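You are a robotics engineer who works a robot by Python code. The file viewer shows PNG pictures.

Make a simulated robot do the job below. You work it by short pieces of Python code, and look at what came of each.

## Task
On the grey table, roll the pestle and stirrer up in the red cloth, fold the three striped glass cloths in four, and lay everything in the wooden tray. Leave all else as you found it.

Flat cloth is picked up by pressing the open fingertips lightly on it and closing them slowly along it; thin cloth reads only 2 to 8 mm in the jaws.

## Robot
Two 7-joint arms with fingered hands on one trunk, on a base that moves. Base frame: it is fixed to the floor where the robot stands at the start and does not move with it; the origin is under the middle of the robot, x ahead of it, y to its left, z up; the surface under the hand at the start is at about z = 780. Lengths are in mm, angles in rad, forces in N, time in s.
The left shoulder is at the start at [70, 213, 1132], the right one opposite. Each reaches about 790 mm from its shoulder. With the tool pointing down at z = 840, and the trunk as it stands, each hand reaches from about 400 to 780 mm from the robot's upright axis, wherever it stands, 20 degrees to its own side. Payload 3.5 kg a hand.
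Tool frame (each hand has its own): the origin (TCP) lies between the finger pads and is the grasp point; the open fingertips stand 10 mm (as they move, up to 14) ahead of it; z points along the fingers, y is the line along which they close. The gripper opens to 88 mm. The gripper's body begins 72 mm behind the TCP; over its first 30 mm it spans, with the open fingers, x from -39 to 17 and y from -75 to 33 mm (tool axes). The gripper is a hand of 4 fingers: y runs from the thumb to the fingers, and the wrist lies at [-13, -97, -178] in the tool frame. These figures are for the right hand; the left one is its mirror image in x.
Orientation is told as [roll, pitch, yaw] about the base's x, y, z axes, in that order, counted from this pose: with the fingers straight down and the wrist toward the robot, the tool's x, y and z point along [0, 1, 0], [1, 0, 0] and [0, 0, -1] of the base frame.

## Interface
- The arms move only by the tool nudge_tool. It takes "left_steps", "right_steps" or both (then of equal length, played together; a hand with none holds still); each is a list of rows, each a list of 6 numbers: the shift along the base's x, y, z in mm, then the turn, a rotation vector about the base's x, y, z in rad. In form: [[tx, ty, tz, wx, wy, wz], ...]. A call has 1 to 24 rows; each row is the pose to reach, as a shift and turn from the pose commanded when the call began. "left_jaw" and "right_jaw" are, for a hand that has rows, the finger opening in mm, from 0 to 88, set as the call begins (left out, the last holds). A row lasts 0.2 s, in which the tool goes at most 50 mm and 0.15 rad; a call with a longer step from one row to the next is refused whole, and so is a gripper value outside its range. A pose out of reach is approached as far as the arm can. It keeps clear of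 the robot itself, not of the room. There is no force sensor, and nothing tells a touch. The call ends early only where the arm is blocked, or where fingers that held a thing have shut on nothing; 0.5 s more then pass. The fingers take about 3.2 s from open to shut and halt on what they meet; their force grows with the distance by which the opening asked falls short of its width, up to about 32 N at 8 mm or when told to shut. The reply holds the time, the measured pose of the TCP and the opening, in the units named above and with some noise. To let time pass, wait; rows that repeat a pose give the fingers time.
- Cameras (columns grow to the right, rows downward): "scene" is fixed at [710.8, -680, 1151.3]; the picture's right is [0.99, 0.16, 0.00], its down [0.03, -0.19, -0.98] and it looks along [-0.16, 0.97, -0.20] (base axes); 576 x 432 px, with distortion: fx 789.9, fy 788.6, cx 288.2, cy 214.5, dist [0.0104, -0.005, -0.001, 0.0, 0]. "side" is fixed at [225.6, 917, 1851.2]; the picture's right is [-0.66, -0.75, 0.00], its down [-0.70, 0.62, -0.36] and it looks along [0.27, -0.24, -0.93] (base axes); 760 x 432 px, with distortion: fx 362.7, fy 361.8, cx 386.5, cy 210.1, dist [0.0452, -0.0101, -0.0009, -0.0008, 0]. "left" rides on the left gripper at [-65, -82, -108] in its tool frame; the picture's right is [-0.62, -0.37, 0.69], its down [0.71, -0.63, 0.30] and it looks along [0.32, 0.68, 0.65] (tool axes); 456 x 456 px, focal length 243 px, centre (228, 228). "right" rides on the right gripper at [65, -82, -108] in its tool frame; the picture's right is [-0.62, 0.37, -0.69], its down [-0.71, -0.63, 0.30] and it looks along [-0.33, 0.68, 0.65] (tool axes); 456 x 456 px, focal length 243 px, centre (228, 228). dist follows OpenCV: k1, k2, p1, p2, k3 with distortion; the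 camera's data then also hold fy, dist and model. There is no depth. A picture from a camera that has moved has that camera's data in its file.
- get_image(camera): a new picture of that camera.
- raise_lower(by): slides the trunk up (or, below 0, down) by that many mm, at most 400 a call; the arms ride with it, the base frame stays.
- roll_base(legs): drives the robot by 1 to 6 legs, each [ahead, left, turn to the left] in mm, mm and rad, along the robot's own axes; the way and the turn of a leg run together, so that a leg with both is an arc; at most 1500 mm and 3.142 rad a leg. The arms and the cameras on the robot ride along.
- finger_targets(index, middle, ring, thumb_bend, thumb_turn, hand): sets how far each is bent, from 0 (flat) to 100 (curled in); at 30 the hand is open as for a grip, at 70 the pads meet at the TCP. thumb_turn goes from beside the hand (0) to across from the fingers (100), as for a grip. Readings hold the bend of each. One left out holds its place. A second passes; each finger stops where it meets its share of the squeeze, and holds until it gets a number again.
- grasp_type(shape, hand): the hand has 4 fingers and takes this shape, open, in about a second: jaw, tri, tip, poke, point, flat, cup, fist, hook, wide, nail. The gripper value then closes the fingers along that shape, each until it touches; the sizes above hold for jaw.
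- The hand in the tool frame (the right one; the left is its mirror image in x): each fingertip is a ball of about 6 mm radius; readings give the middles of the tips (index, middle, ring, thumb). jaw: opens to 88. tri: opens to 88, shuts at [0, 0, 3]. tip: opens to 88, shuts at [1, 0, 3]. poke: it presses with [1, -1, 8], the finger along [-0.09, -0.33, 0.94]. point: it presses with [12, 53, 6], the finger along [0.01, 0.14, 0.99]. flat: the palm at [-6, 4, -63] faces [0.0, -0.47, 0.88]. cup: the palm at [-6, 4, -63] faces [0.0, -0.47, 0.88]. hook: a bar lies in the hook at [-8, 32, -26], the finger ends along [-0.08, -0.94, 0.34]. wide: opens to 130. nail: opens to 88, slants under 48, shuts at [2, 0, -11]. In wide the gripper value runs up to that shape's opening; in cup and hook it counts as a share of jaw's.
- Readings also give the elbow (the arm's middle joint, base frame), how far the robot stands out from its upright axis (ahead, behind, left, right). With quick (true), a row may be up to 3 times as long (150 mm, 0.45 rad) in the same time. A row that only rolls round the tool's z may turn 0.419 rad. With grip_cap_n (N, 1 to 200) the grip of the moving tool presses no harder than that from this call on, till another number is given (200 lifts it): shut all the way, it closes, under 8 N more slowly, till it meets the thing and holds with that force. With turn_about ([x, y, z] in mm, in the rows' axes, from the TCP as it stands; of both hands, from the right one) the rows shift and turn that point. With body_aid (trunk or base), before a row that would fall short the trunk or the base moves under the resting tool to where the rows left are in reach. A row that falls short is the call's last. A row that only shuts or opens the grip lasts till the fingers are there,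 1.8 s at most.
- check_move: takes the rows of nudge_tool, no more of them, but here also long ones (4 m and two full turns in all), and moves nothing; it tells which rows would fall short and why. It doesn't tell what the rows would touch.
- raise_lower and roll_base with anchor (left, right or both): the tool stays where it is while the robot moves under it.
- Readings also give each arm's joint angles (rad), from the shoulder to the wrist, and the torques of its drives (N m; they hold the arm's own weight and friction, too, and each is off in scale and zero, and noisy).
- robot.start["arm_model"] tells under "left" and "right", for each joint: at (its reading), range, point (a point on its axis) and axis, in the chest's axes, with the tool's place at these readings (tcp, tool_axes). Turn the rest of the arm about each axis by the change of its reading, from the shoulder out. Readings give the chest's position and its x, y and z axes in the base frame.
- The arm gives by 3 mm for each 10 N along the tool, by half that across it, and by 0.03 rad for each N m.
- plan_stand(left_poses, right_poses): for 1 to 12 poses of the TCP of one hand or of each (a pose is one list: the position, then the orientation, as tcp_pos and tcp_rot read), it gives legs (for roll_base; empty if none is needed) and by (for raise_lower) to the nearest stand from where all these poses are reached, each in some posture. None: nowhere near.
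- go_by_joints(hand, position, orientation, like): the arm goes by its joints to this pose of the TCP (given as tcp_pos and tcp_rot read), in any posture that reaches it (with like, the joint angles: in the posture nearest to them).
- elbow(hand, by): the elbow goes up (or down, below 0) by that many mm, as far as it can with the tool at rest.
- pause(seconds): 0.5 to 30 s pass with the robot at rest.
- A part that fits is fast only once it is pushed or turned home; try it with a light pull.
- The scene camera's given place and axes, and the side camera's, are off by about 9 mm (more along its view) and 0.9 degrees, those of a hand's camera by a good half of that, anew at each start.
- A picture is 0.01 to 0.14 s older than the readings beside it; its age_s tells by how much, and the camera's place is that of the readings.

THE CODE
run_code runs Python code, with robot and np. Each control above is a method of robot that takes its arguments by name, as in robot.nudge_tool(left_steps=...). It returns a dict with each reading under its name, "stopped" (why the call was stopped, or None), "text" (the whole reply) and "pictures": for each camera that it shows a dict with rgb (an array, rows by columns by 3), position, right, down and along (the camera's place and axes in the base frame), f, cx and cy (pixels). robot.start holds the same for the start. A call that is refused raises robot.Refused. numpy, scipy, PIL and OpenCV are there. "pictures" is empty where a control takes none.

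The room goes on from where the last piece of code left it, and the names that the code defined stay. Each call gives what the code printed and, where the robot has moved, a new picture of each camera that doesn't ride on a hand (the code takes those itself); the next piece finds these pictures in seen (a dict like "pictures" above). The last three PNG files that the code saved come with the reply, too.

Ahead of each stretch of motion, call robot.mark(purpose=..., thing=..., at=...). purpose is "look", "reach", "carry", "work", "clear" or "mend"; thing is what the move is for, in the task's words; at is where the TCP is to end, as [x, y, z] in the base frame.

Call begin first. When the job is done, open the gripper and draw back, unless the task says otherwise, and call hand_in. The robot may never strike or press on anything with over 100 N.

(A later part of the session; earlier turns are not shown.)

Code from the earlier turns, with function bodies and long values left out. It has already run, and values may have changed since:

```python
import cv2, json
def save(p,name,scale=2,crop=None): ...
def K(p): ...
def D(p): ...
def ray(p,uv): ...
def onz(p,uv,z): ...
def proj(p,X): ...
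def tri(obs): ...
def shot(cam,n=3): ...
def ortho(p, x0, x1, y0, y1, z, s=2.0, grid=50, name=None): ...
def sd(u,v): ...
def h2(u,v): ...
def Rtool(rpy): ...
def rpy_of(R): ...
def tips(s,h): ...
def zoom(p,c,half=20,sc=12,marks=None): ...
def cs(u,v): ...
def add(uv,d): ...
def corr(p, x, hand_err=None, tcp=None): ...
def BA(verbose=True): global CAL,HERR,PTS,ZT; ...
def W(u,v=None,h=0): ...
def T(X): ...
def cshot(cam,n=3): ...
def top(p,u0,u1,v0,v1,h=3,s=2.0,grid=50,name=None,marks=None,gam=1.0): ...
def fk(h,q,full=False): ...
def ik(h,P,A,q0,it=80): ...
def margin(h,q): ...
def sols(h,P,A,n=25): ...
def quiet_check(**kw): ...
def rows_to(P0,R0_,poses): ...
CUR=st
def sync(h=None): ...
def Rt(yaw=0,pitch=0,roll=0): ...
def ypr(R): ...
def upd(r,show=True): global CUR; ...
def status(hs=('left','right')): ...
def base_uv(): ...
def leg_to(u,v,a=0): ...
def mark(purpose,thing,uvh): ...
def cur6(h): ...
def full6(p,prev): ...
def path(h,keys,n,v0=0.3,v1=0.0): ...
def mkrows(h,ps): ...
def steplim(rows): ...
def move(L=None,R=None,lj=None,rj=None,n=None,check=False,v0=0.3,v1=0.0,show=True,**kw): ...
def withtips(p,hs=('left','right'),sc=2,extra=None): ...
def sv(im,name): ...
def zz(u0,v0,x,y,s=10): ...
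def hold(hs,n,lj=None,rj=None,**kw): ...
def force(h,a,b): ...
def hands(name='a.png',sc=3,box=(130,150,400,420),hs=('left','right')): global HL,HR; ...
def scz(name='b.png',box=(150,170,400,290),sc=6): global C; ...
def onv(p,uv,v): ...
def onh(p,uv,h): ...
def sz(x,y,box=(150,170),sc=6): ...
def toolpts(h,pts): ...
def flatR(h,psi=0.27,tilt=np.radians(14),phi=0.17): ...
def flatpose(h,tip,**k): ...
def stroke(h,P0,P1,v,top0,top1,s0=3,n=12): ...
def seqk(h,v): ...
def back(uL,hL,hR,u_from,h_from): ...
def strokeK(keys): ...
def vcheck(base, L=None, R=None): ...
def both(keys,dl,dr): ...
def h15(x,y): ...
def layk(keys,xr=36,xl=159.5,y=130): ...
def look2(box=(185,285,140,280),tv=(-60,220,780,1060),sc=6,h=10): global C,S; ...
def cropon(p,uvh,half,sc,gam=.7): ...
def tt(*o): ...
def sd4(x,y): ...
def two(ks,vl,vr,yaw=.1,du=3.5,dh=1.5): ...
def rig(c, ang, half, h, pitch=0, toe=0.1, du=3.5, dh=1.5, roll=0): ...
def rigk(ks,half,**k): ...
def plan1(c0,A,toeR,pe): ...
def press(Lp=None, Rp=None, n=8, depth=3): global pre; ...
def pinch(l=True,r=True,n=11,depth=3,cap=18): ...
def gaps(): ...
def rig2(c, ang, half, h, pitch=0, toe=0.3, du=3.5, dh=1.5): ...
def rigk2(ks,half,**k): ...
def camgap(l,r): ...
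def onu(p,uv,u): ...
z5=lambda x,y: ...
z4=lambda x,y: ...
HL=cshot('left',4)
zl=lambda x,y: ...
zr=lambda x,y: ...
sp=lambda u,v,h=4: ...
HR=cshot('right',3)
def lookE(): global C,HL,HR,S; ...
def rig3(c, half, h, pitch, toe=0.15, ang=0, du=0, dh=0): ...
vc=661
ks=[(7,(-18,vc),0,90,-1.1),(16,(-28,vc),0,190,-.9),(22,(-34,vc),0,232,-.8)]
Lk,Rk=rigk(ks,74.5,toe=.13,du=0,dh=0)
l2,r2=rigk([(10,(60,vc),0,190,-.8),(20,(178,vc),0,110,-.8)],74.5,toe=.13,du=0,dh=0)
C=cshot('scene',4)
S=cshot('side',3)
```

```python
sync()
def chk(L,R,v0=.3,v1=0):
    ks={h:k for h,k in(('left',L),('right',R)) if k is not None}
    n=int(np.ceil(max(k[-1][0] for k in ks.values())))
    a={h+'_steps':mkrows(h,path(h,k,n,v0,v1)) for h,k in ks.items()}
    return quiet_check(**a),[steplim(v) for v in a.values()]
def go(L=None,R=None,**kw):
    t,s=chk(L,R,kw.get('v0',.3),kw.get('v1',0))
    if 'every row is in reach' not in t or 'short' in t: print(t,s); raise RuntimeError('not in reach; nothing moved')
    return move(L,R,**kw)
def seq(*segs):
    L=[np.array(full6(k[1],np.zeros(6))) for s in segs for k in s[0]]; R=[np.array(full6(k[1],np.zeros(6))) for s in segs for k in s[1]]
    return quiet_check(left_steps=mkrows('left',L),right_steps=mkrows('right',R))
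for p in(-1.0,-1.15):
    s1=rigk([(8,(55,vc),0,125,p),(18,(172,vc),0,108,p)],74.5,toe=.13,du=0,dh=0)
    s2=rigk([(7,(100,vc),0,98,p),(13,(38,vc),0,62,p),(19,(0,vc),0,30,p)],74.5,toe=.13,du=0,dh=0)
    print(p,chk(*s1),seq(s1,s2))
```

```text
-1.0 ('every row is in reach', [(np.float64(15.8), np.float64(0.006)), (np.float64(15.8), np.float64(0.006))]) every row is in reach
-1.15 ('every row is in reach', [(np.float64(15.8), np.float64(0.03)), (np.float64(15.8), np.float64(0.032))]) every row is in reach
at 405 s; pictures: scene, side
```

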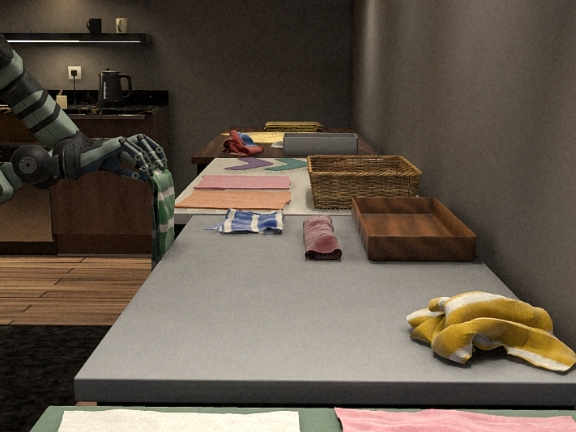

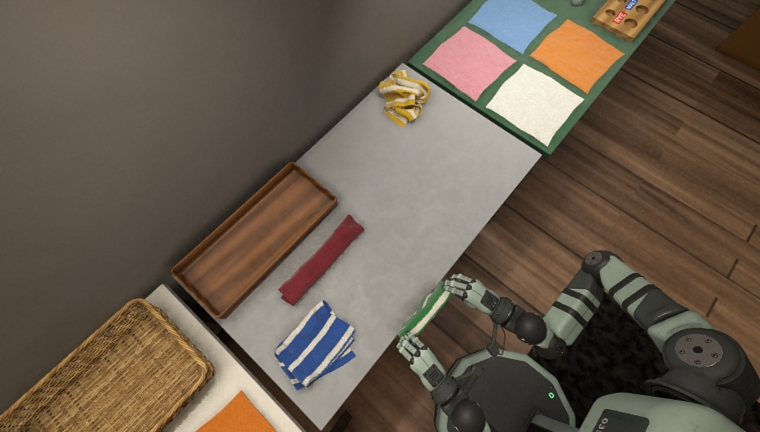

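```python
mark('mend','green striped glass cloth',(165,587,105))
s1=rigk([(8,(55,vc),0,122,-1.0),(17,(165,vc),0,100,-.9)],74.5,toe=.13,du=0,dh=1.5)
go(*s1); gaps()
def lookZ():
    global S,C
    C=cshot('scene',4); S=cshot('side',4); hands(sc=1.5,box=(0,0,456,456)); v=(cur6('left')[1]+cur6('right')[1])/2
    sv(np.hstack([cropon(C,(80,v,50),80,5),top(S,-80,240,v-150,v+150,3,2.5,grid=20,gam=.7)]),'b.png')
lookZ()
```

```text
t409.2 L uvh [164.2 736.1 101.9] err [-0.8  0.6  0.4] ypr [-0.14 -0.9   0.03] open 0.0 q [ 0.86  0.38  1.67  1.36 -0.79  0.58 -2.32] tiph [100.3  98.5 101.1  93.4]
t409.2 R uvh [164.4 585.9  98.6] err [-0.6 -0.6  0.1] ypr [ 0.13 -0.89 -0.02] open 0.0 q [ 0.85  0.48  1.68  1.42 -0.79  0.56 -2.27] tiph [98.1 97.  97.4 89.3]
left [[-7.2, 0.9, 3.5], [9.9, -1.6, 3.7], [23.1, -2.1, -0.5], [0.5, -8.3, 3.3]] gap [12.  11.6]
right [[4.8, 2.5, 3.8], [-5.3, 1.8, 4.9], [-23.8, -2.1, -0.2], [1.1, -9.2, 3.3]] gap [12.3 12.8]
at 409 s; pictures: scene, side, a.png, b.png
```

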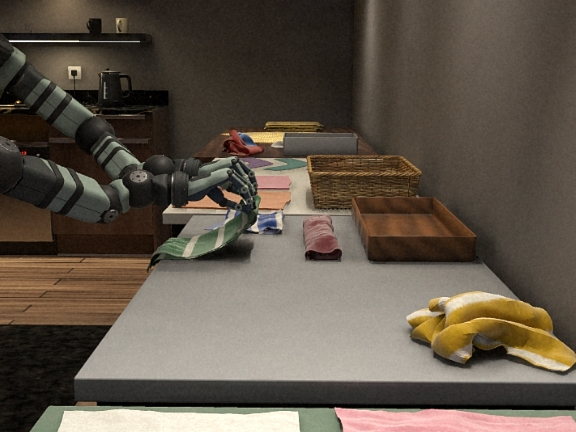

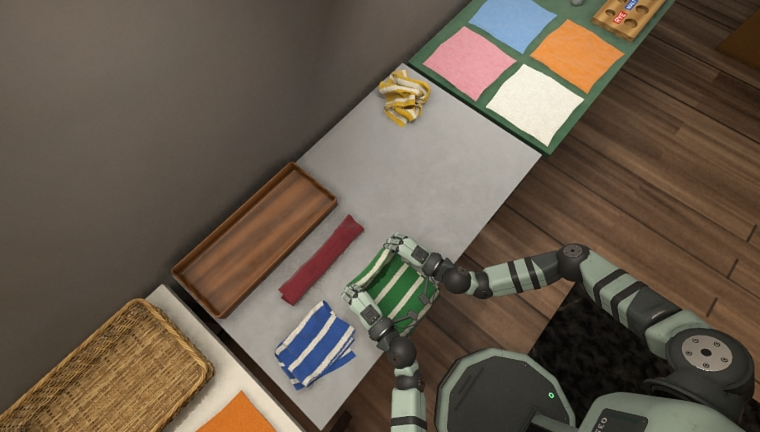

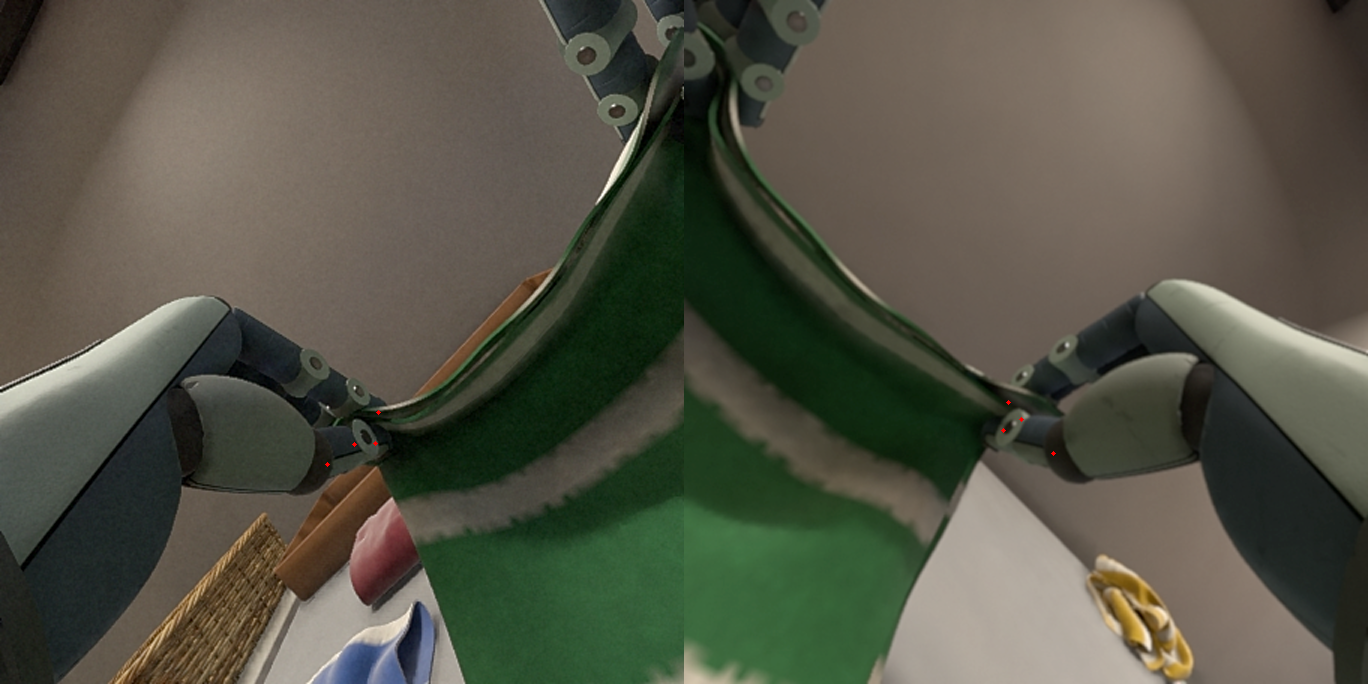

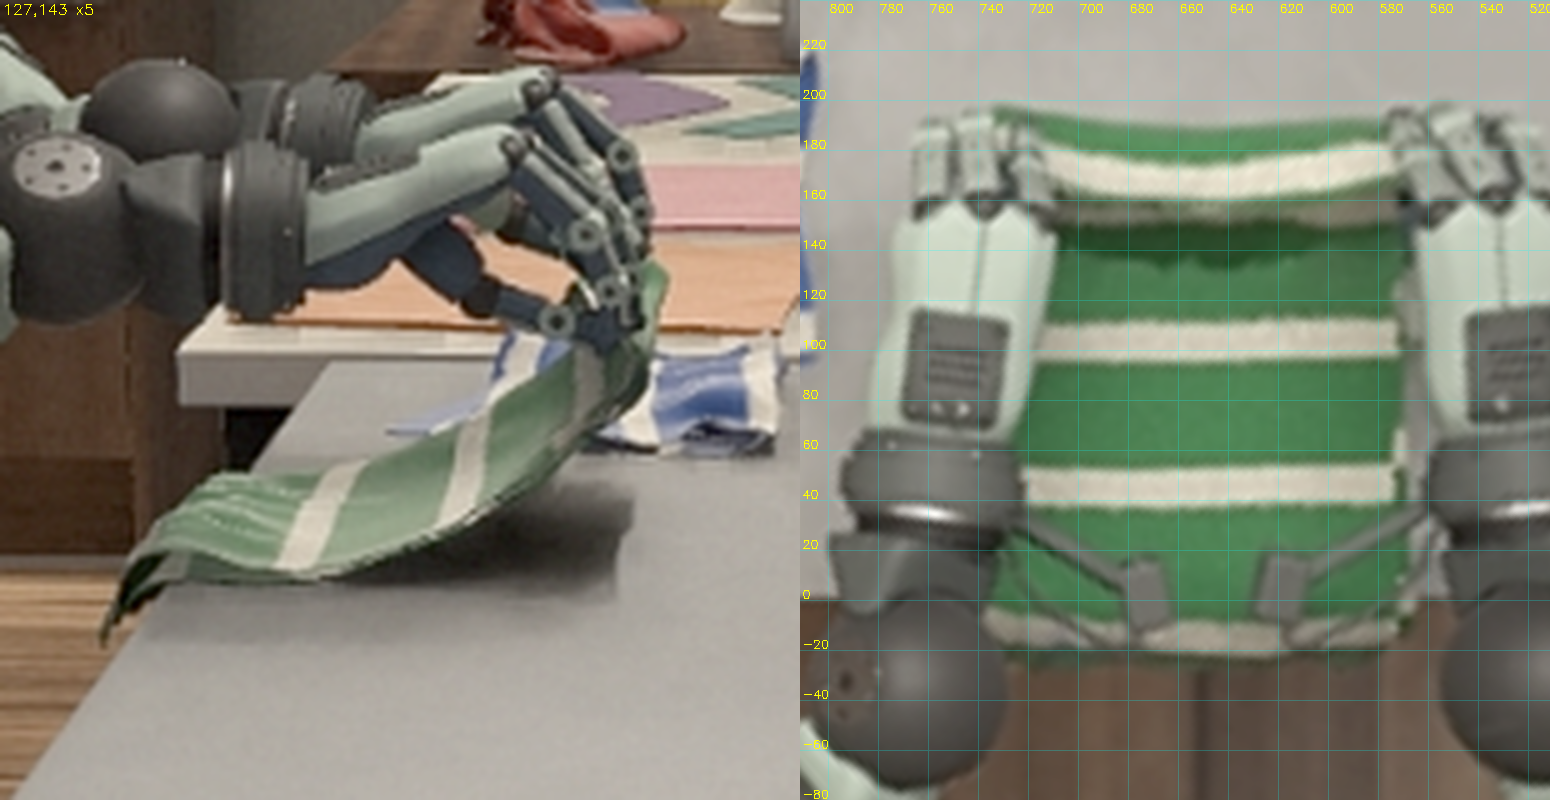

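```python
mark('mend','green striped glass cloth',(-3,579,19))
s2=rigk([(4,(182,660),0,99,-.9),(12,(118,657),0,92,-.95),(18,(48,654),0,62,-1.05),(24,(3,653),0,26,-1.1)],74.5,toe=.13,du=0,dh=1.5)
go(*s2); gaps(); lookZ()
```

```text
t415.3 L uvh [  2.7 727.3  28.6] err [-0.3 -0.2  1.1] ypr [-0.14 -1.09  0.04] open 0.0 q [ 0.43  0.33  1.57  1.44 -1.36  0.16 -2.64] tiph [27.7 25.6 27.3 19.7]
t415.3 R uvh [  2.5 579.1  24.8] err [-0.5  0.6  0.3] ypr [ 0.13 -1.09 -0.03] open 0.0 q [ 0.39  0.47  1.62  1.51 -1.34  0.12 -2.59] tiph [25.2 24.2 23.3 15.1]
left [[-7.2, 0.9, 3.5], [9.9, -1.6, 3.7], [23.1, -2.1, -0.5], [0.5, -8.3, 3.3]] gap [12.  11.6]
right [[4.8, 2.5, 3.8], [-5.3, 1.8, 4.9], [-23.8, -2.1, -0.2], [1.1, -9.2, 3.3]] gap [12.3 12.8]
at 415 s; pictures: scene, side, a.png, b.png
```

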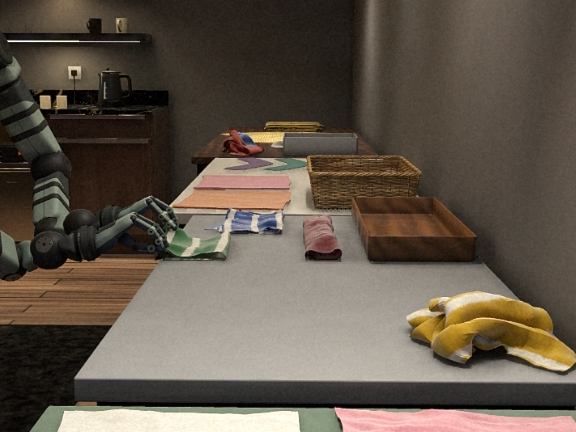

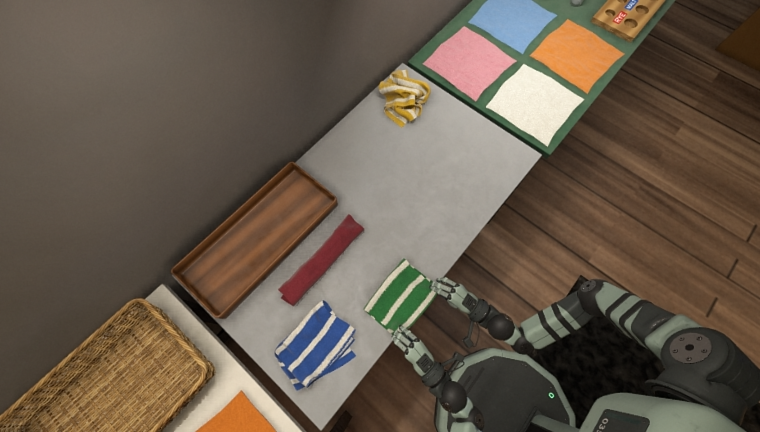

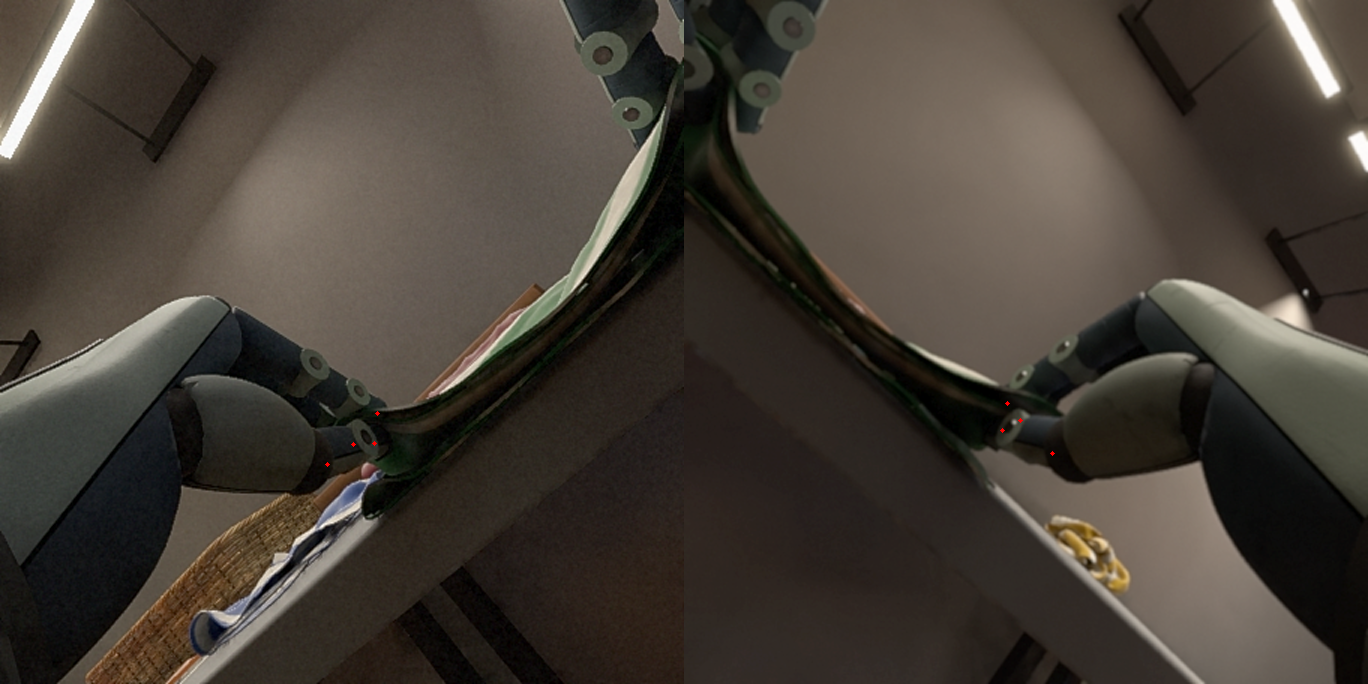

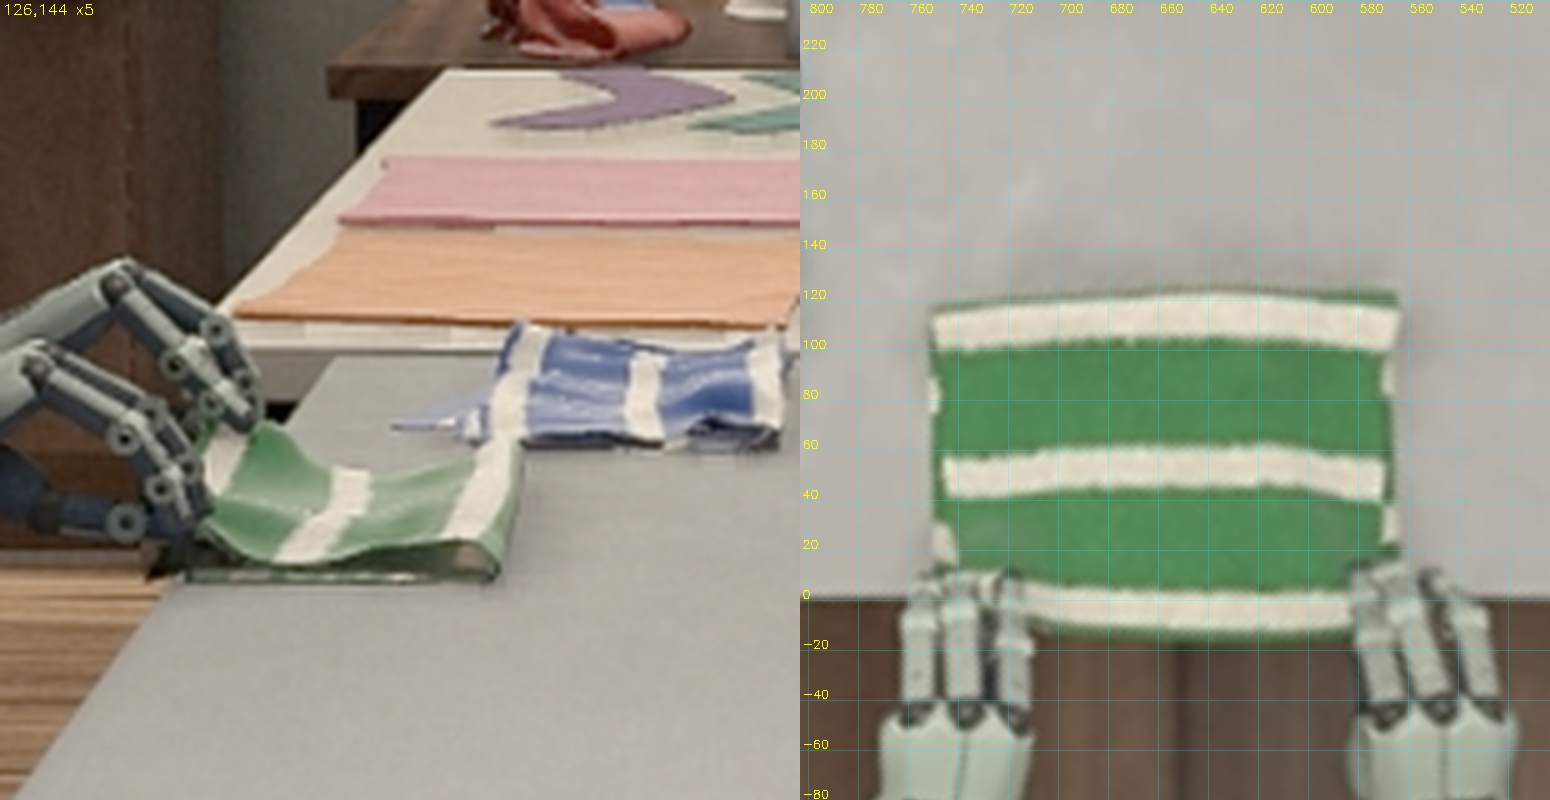

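```python
s3=rigk([(7,(68,654),0,76,-1.0),(15,(20,655),0,25,-1.1)],75,toe=.13,du=0,dh=1.5)
go(*s3); gaps(); lookZ()
```

```text
t418.8 L uvh [ 19.8 729.4  27. ] err [-0.2 -0.6  0.5] ypr [-0.15 -1.09  0.05] open 0.0 q [ 0.47  0.33  1.57  1.38 -1.33  0.18 -2.59] tiph [26.  24.1 25.9 18.1]
t418.8 R uvh [ 19.8 580.7  23.6] err [-0.2  0.7  0.1] ypr [ 0.13 -1.09 -0.02] open 0.0 q [ 0.43  0.45  1.62  1.46 -1.31  0.14 -2.54] tiph [24.  23.  22.1 13.9]
left [[-7.2, 0.9, 3.5], [9.9, -1.6, 3.7], [23.1, -2.1, -0.5], [0.5, -8.3, 3.3]] gap [12.  11.6]
right [[4.8, 2.5, 3.8], [-5.3, 1.8, 4.9], [-23.8, -2.1, -0.2], [1.1, -9.2, 3.3]] gap [12.3 12.8]
at 419 s; pictures: scene, side, a.png, b.png
```

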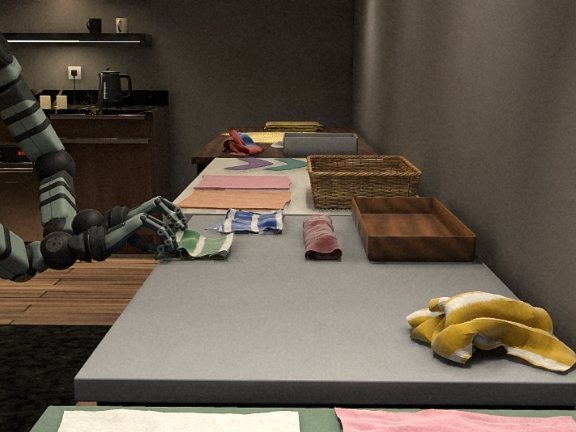

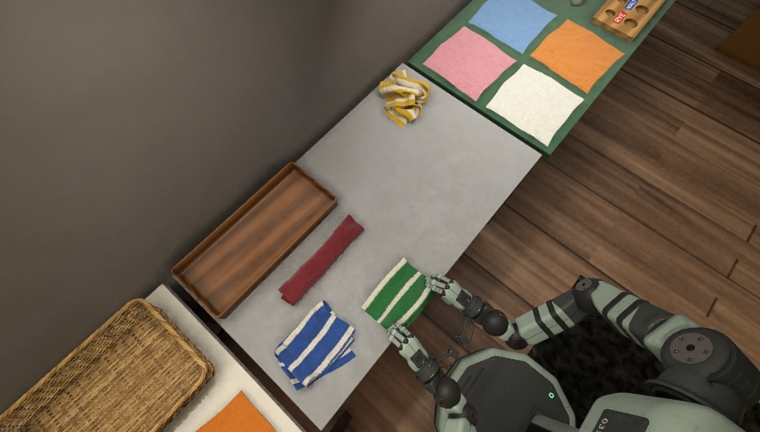

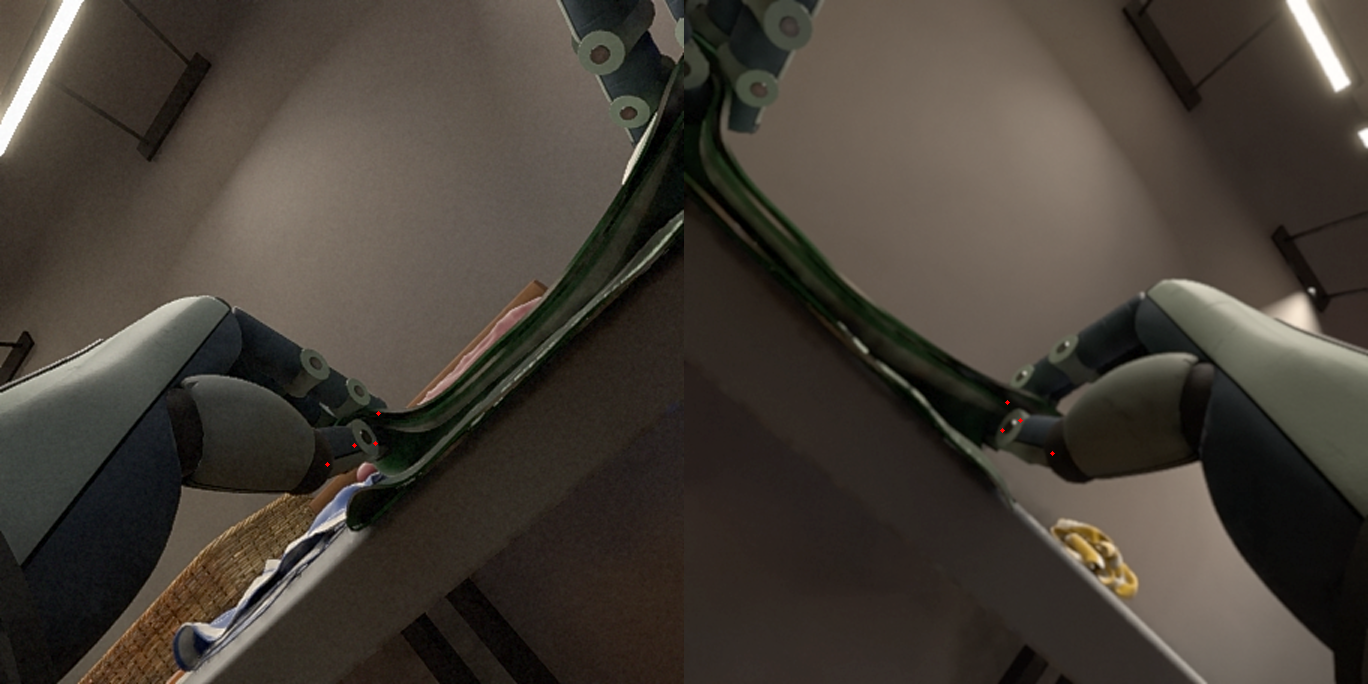

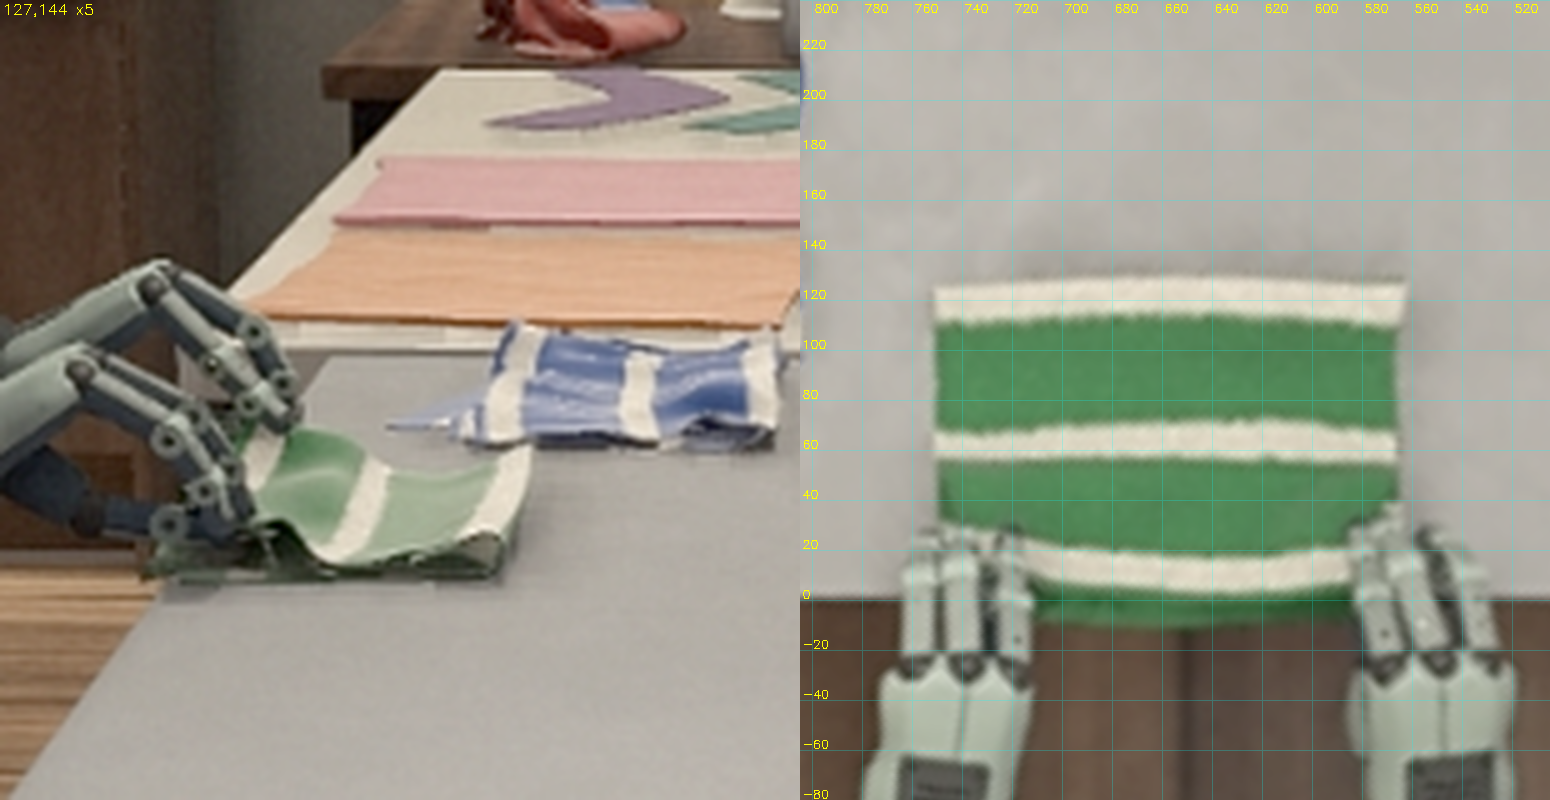

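```python
mark('clear','green striped glass cloth',(-45,580,75))
s4=rigk([(4,(17,655),0,30,-1.1),(10,(-32,655),0,31,-1.1),(16,(-45,655),0,75,-1.0)],75,toe=.13,du=0,dh=1.5)
go(*s4,lj=22,rj=22); lookZ()
S=cshot('side',8); top(S,-40,280,520,1060,4,3,grid=20,gam=.7,name='c.png')
```

```text
t423.7 L uvh [-45.6 729.8  77.1] err [-0.6 -0.2  0.6] ypr [-0.15 -1.    0.04] open 23.5 q [ 0.34  0.45  1.62  1.9  -1.36  0.24 -3.  ] tiph [89.5 90.1 91.6 61.4]
t423.7 R uvh [-45.1 580.5  73.5] err [-0.1  0.5  0. ] ypr [ 0.12 -1.   -0.01] open 24.1 q [ 0.28  0.58  1.69  1.96 -1.33  0.2  -2.92] tiph [86.  87.2 87.9 58. ]
at 424 s; pictures: scene, side, a.png, b.png, c.png
```

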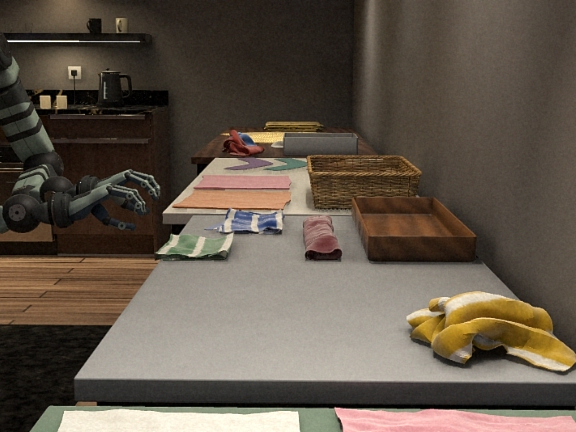

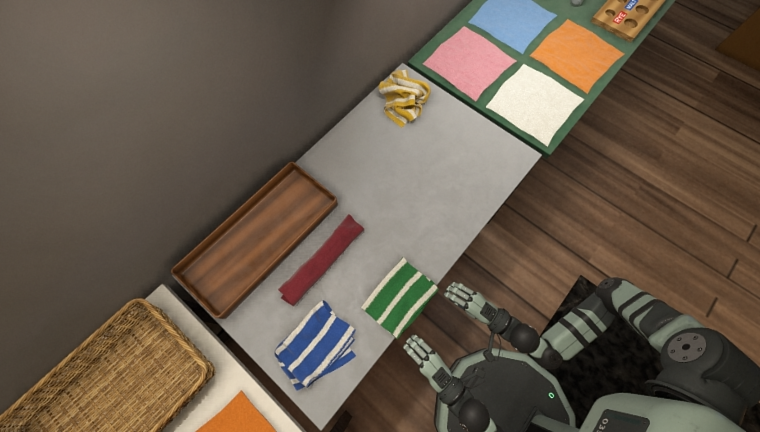

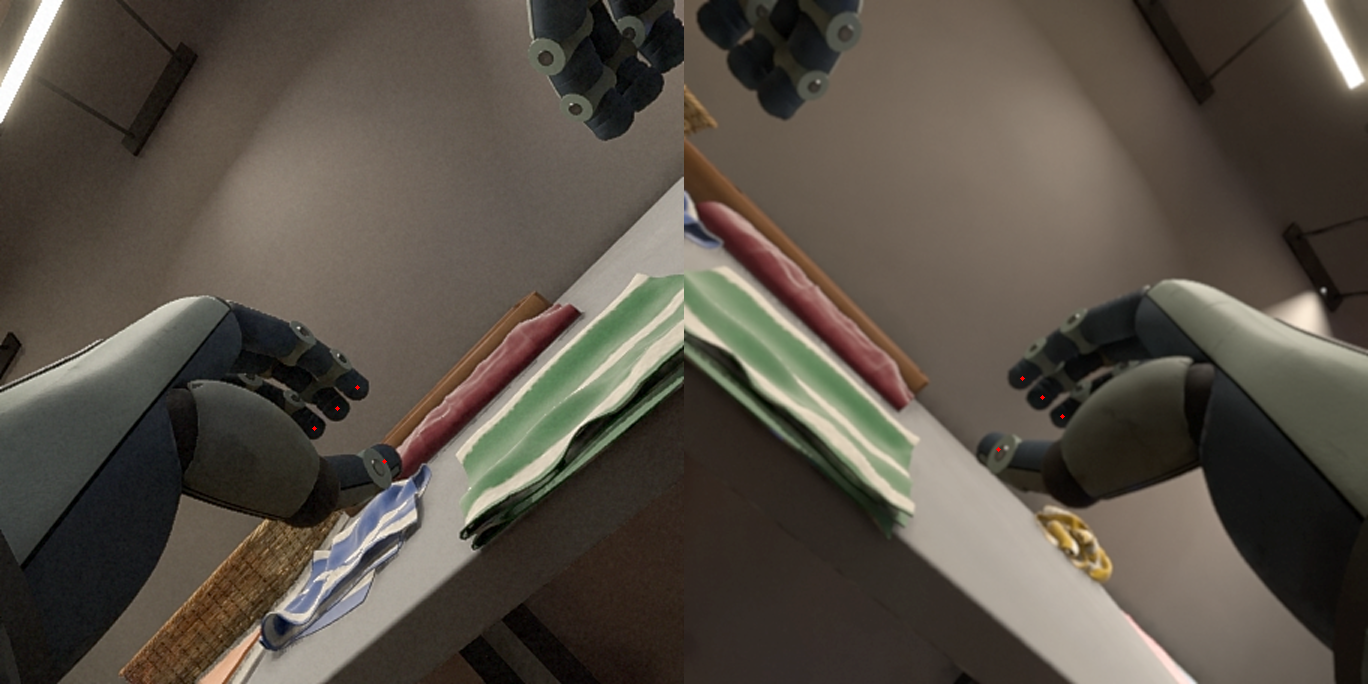

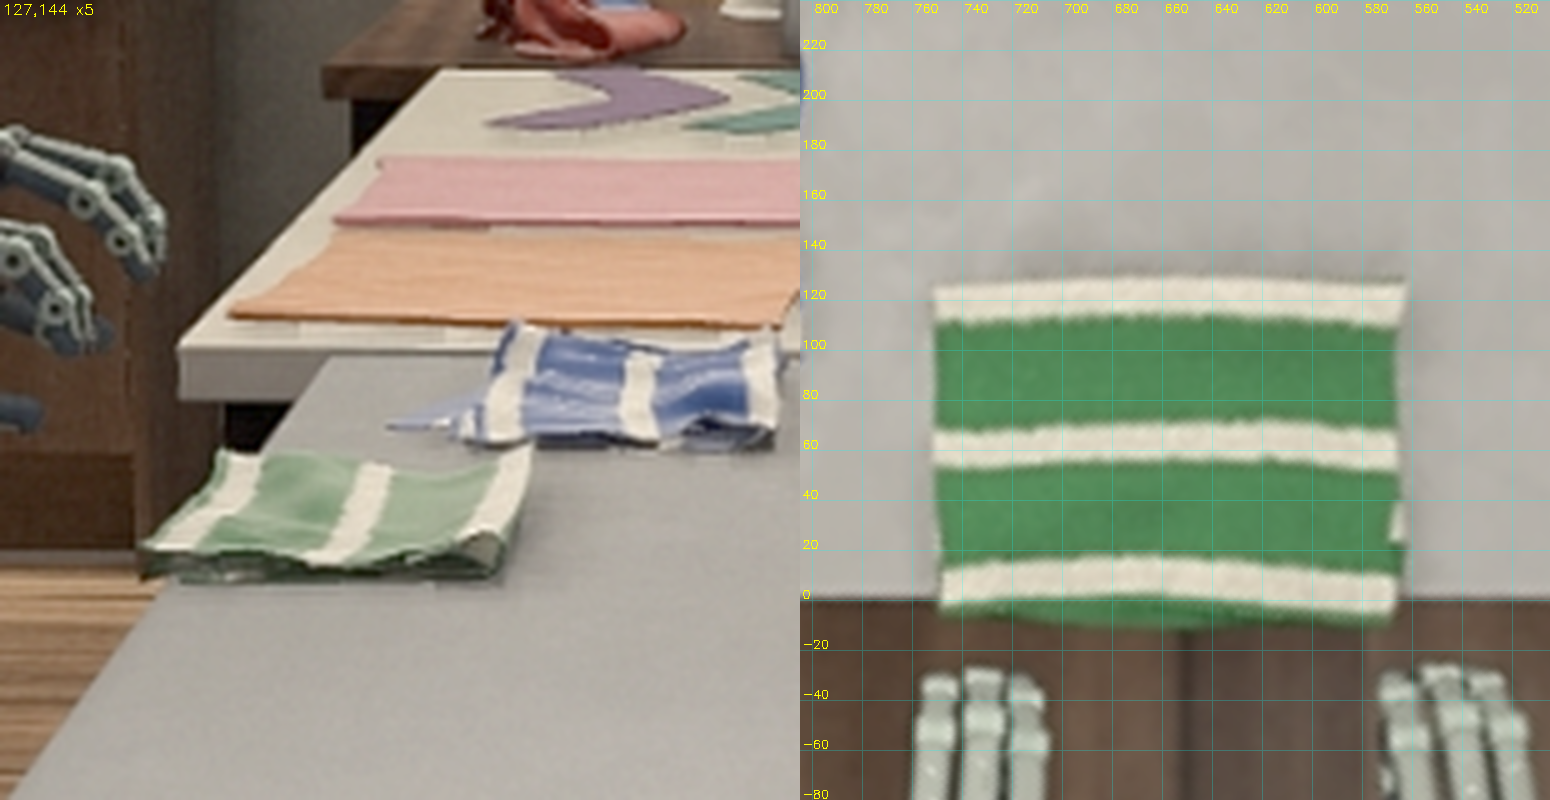

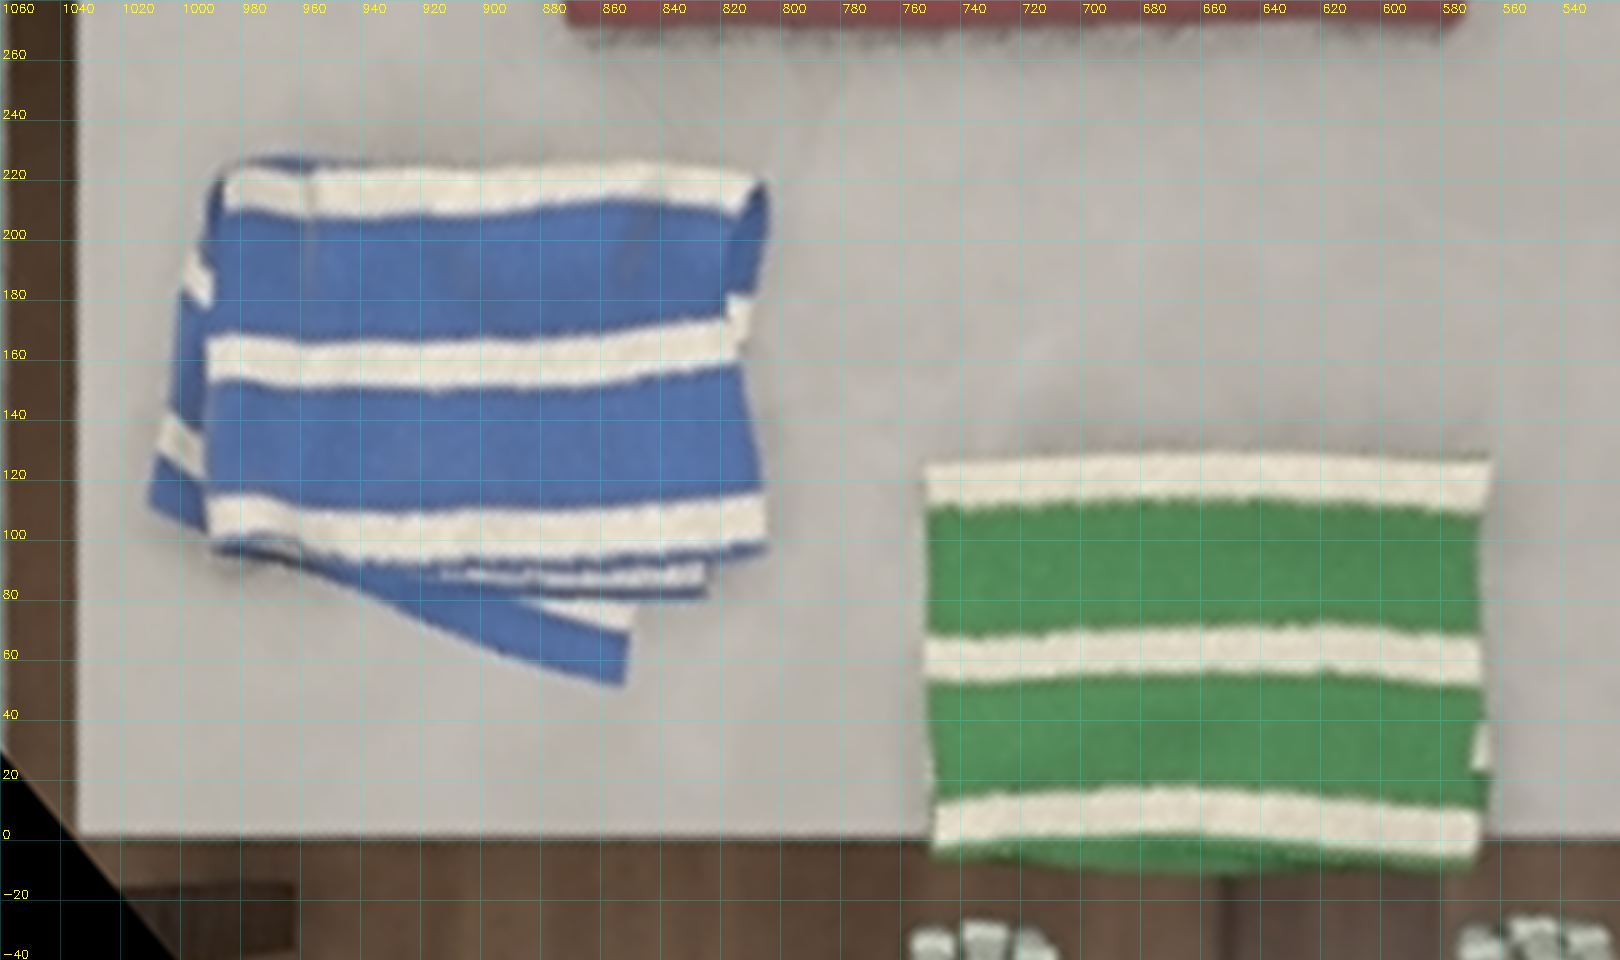

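```python
mark('mend','blue striped glass cloth',(163,852,12))
upd(robot.roll_base(legs=[leg_to(-520,903)]),False); sync(); print(base_uv()); status()
s=rigk([(8,(75,906),0,70,-.85),(15,(163,908),0,42,-.7)],60,toe=.24,du=0,dh=1.5); print(camgap(s[0][-1][1],s[1][-1][1]))
go(*s); pre=CUR; print(CUR['left_fingertips'],CUR['right_fingertips'])
go([(6,(None,None,14))],[(6,(None,None,11))])
for h in('left','right'): print(h,force(h,pre,CUR)[0],CUR[h+'_fingertips'],T(tips(CUR,h))[3].round(1))
lookZ()
```

```text
(array([-520.5,  907.5]), 0.001, 1185.5)
t425.9 L uvh [-45.5 960.4  77.1] err [0. 0. 0.] ypr [-0.16 -1.    0.04] open 23.5 q [ 0.34  0.45  1.62  1.9  -1.36  0.24 -3.  ] tiph [89.5 90.1 91.6 61.4]
t425.9 R uvh [-47.4 811.3  73.3] err [0. 0. 0.] ypr [ 0.11 -1.   -0.02] open 24.1 q [ 0.28  0.58  1.69  1.96 -1.33  0.21 -2.93] tiph [85.7 87.  87.8 57.8]
56.7
t429.4 L uvh [163.2 967.9  43.7] err [ 0.2 -0.1  0.2] ypr [-0.23 -0.7  -0.01] open 23.5 q [ 0.78  0.4   1.87  1.31 -0.42  0.48 -2.22] tiph [52.3 52.5 54.4 30.9]
t429.4 R uvh [163.1 847.1  41.5] err [ 0.1 -0.9  1. ] ypr [ 0.23 -0.7   0.  ] open 24.1 q [ 0.75  0.41  1.9   1.31 -0.41  0.46 -2.24] tiph [50.1 50.9 52.  29. ]
[[-5.1, 17.0, 3.2], [8.7, 17.3, 3.1], [22.6, 16.7, 0.0], [-0.4, -17.4, 2.0]] [[5.2, 16.8, 3.0], [-9.0, 18.2, 3.1], [-22.2, 17.7, 1.2], [0.2, -17.4, 1.6]]
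t431.1 L uvh [161.4 967.9  17.4] err [-1.6 -0.1  3.4] ypr [-0.24 -0.7   0.  ] open 23.0 q [ 0.76  0.36  1.84  1.2  -0.45  0.41 -2.2 ] tiph [25.9 26.2 28.2  8.4]
t431.1 R uvh [161.4 847.   15.9] err [-1.6 -1.   4.9] ypr [ 0.23 -0.71  0.01] open 23.0 q [ 0.74  0.37  1.87  1.2  -0.45  0.38 -2.22] tiph [24.6 25.3 26.4  7.6]
left [-1.9  0.4  5.5] [[-5.1, 17.0, 3.2], [8.7, 17.3, 3.1], [22.6, 16.7, 0.0], [-0.3, -12.5, 1.2]] [152.8 969.6   8.4]
right [-5.2 -2.3  8.3] [[5.2, 16.8, 3.0], [-9.0, 18.2, 3.1], [-22.2, 17.7, 1.2], [0.3, -11.9, 0.8]] [153.1 845.4   7.6]
at 431 s; pictures: scene, side, a.png, b.png
```

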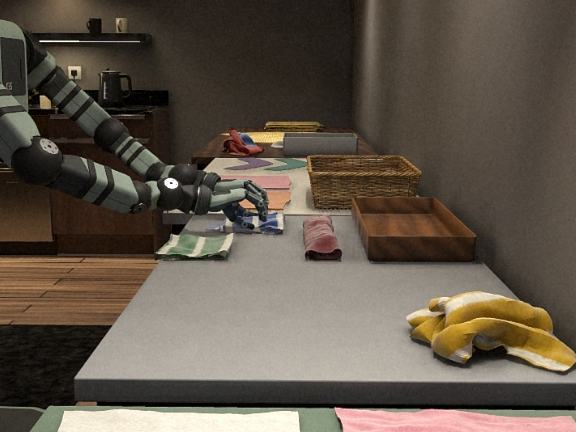

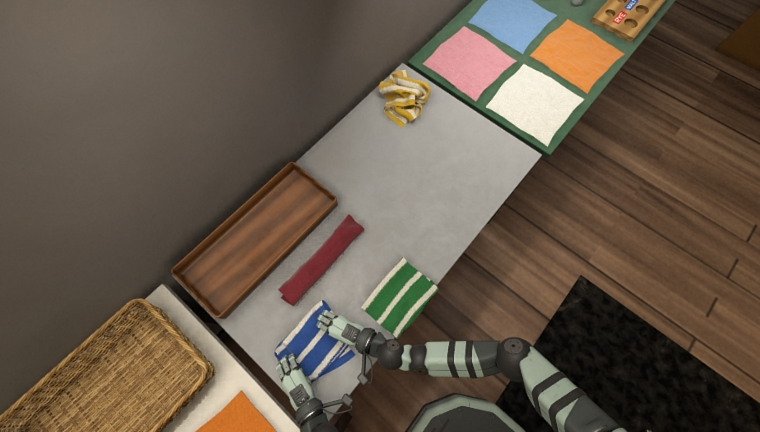

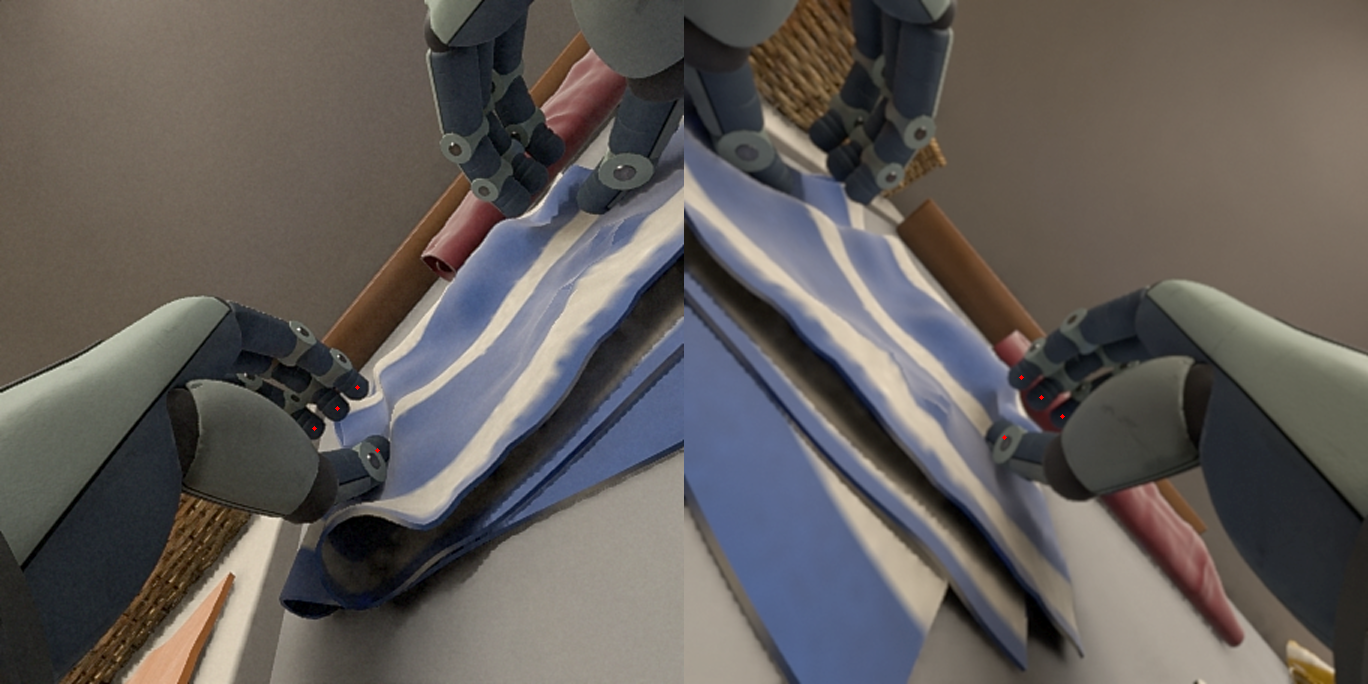

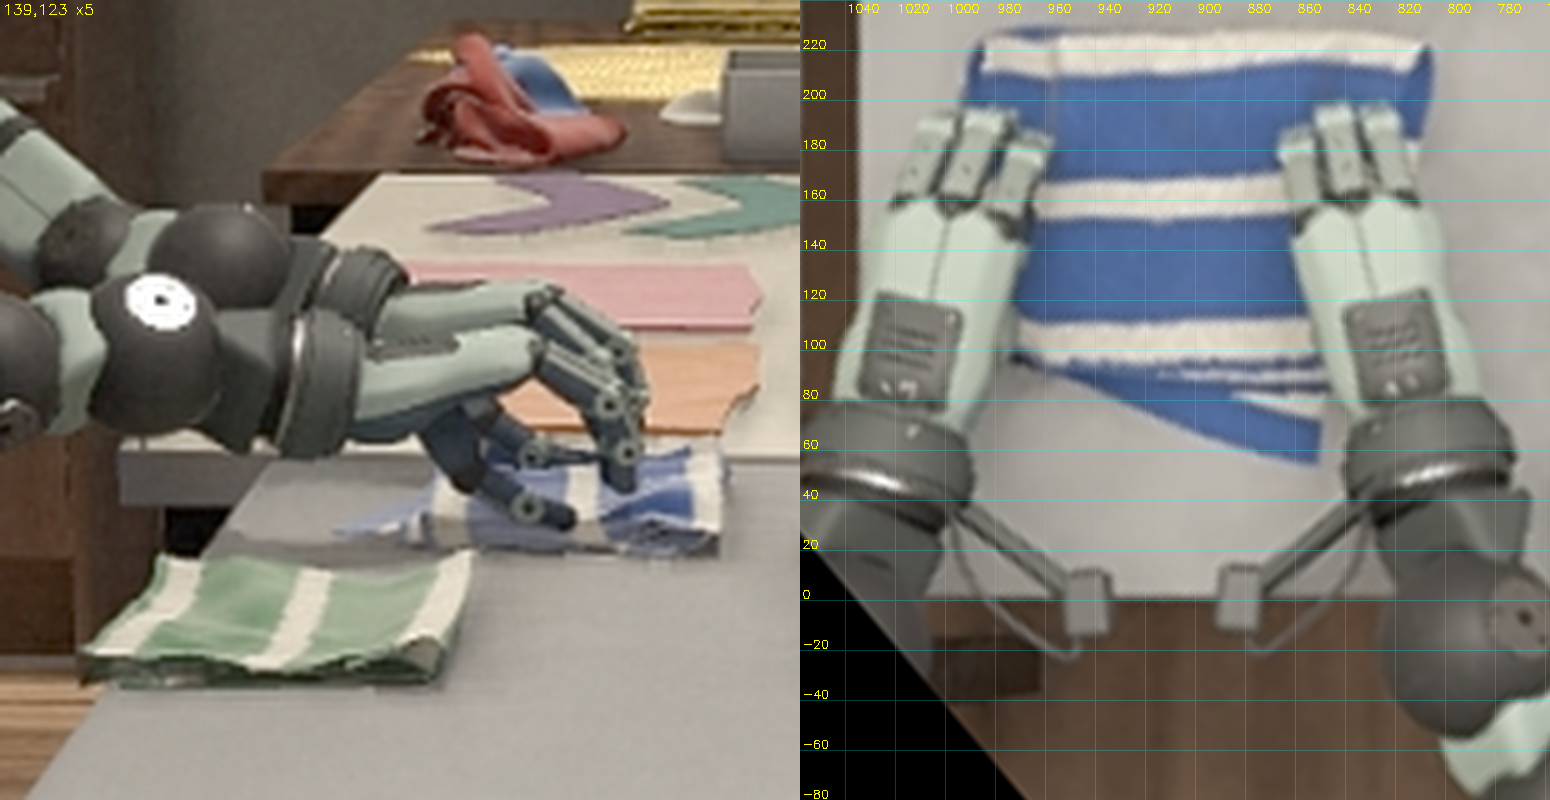

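```python
print('white table corner',onv(C,(163.5,209),1058),onv(C,(163.5,209),1070))
go([(14,(42,944,15))],[(14,(42,824,13))])
for h in('left','right'): print(h,force(h,pre,CUR)[0],CUR[h+'_fingertips'],T(tips(CUR,h))[3].round(1))
lookZ()
```

```text
white table corner [ -72.2 1058.     9.5] [ -74.2 1070.     7.3]
t434.2 L uvh [ 43.3 944.8  20.3] err [1.3 0.8 5.3] ypr [-0.24 -0.71 -0.  ] open 23.8 q [ 0.58  0.47  1.7   1.65 -0.83  0.59 -2.52] tiph [28.9 29.2 31.1  5.8]
t434.2 R uvh [ 44.1 822.6  20.8] err [ 2.1 -1.4  7.8] ypr [ 0.22 -0.71  0.01] open 26.0 q [ 0.53  0.62  1.79  1.72 -0.75  0.52 -2.45] tiph [29.5 30.3 31.3  7.9]
left [ 9.1 -1.9  7.1] [[-5.1, 17.0, 3.2], [8.7, 17.3, 3.1], [22.6, 16.7, 0.0], [-0.7, -18.4, 3.4]] [ 31.7 946.8   5.8]
right [9.8 2.7 8.9] [[5.2, 16.8, 3.0], [-9.0, 18.2, 3.1], [-22.2, 17.7, 1.2], [0.0, -18.0, 1.5]] [ 31.8 819.8   7.9]
at 434 s; pictures: scene, side, a.png, b.png
```

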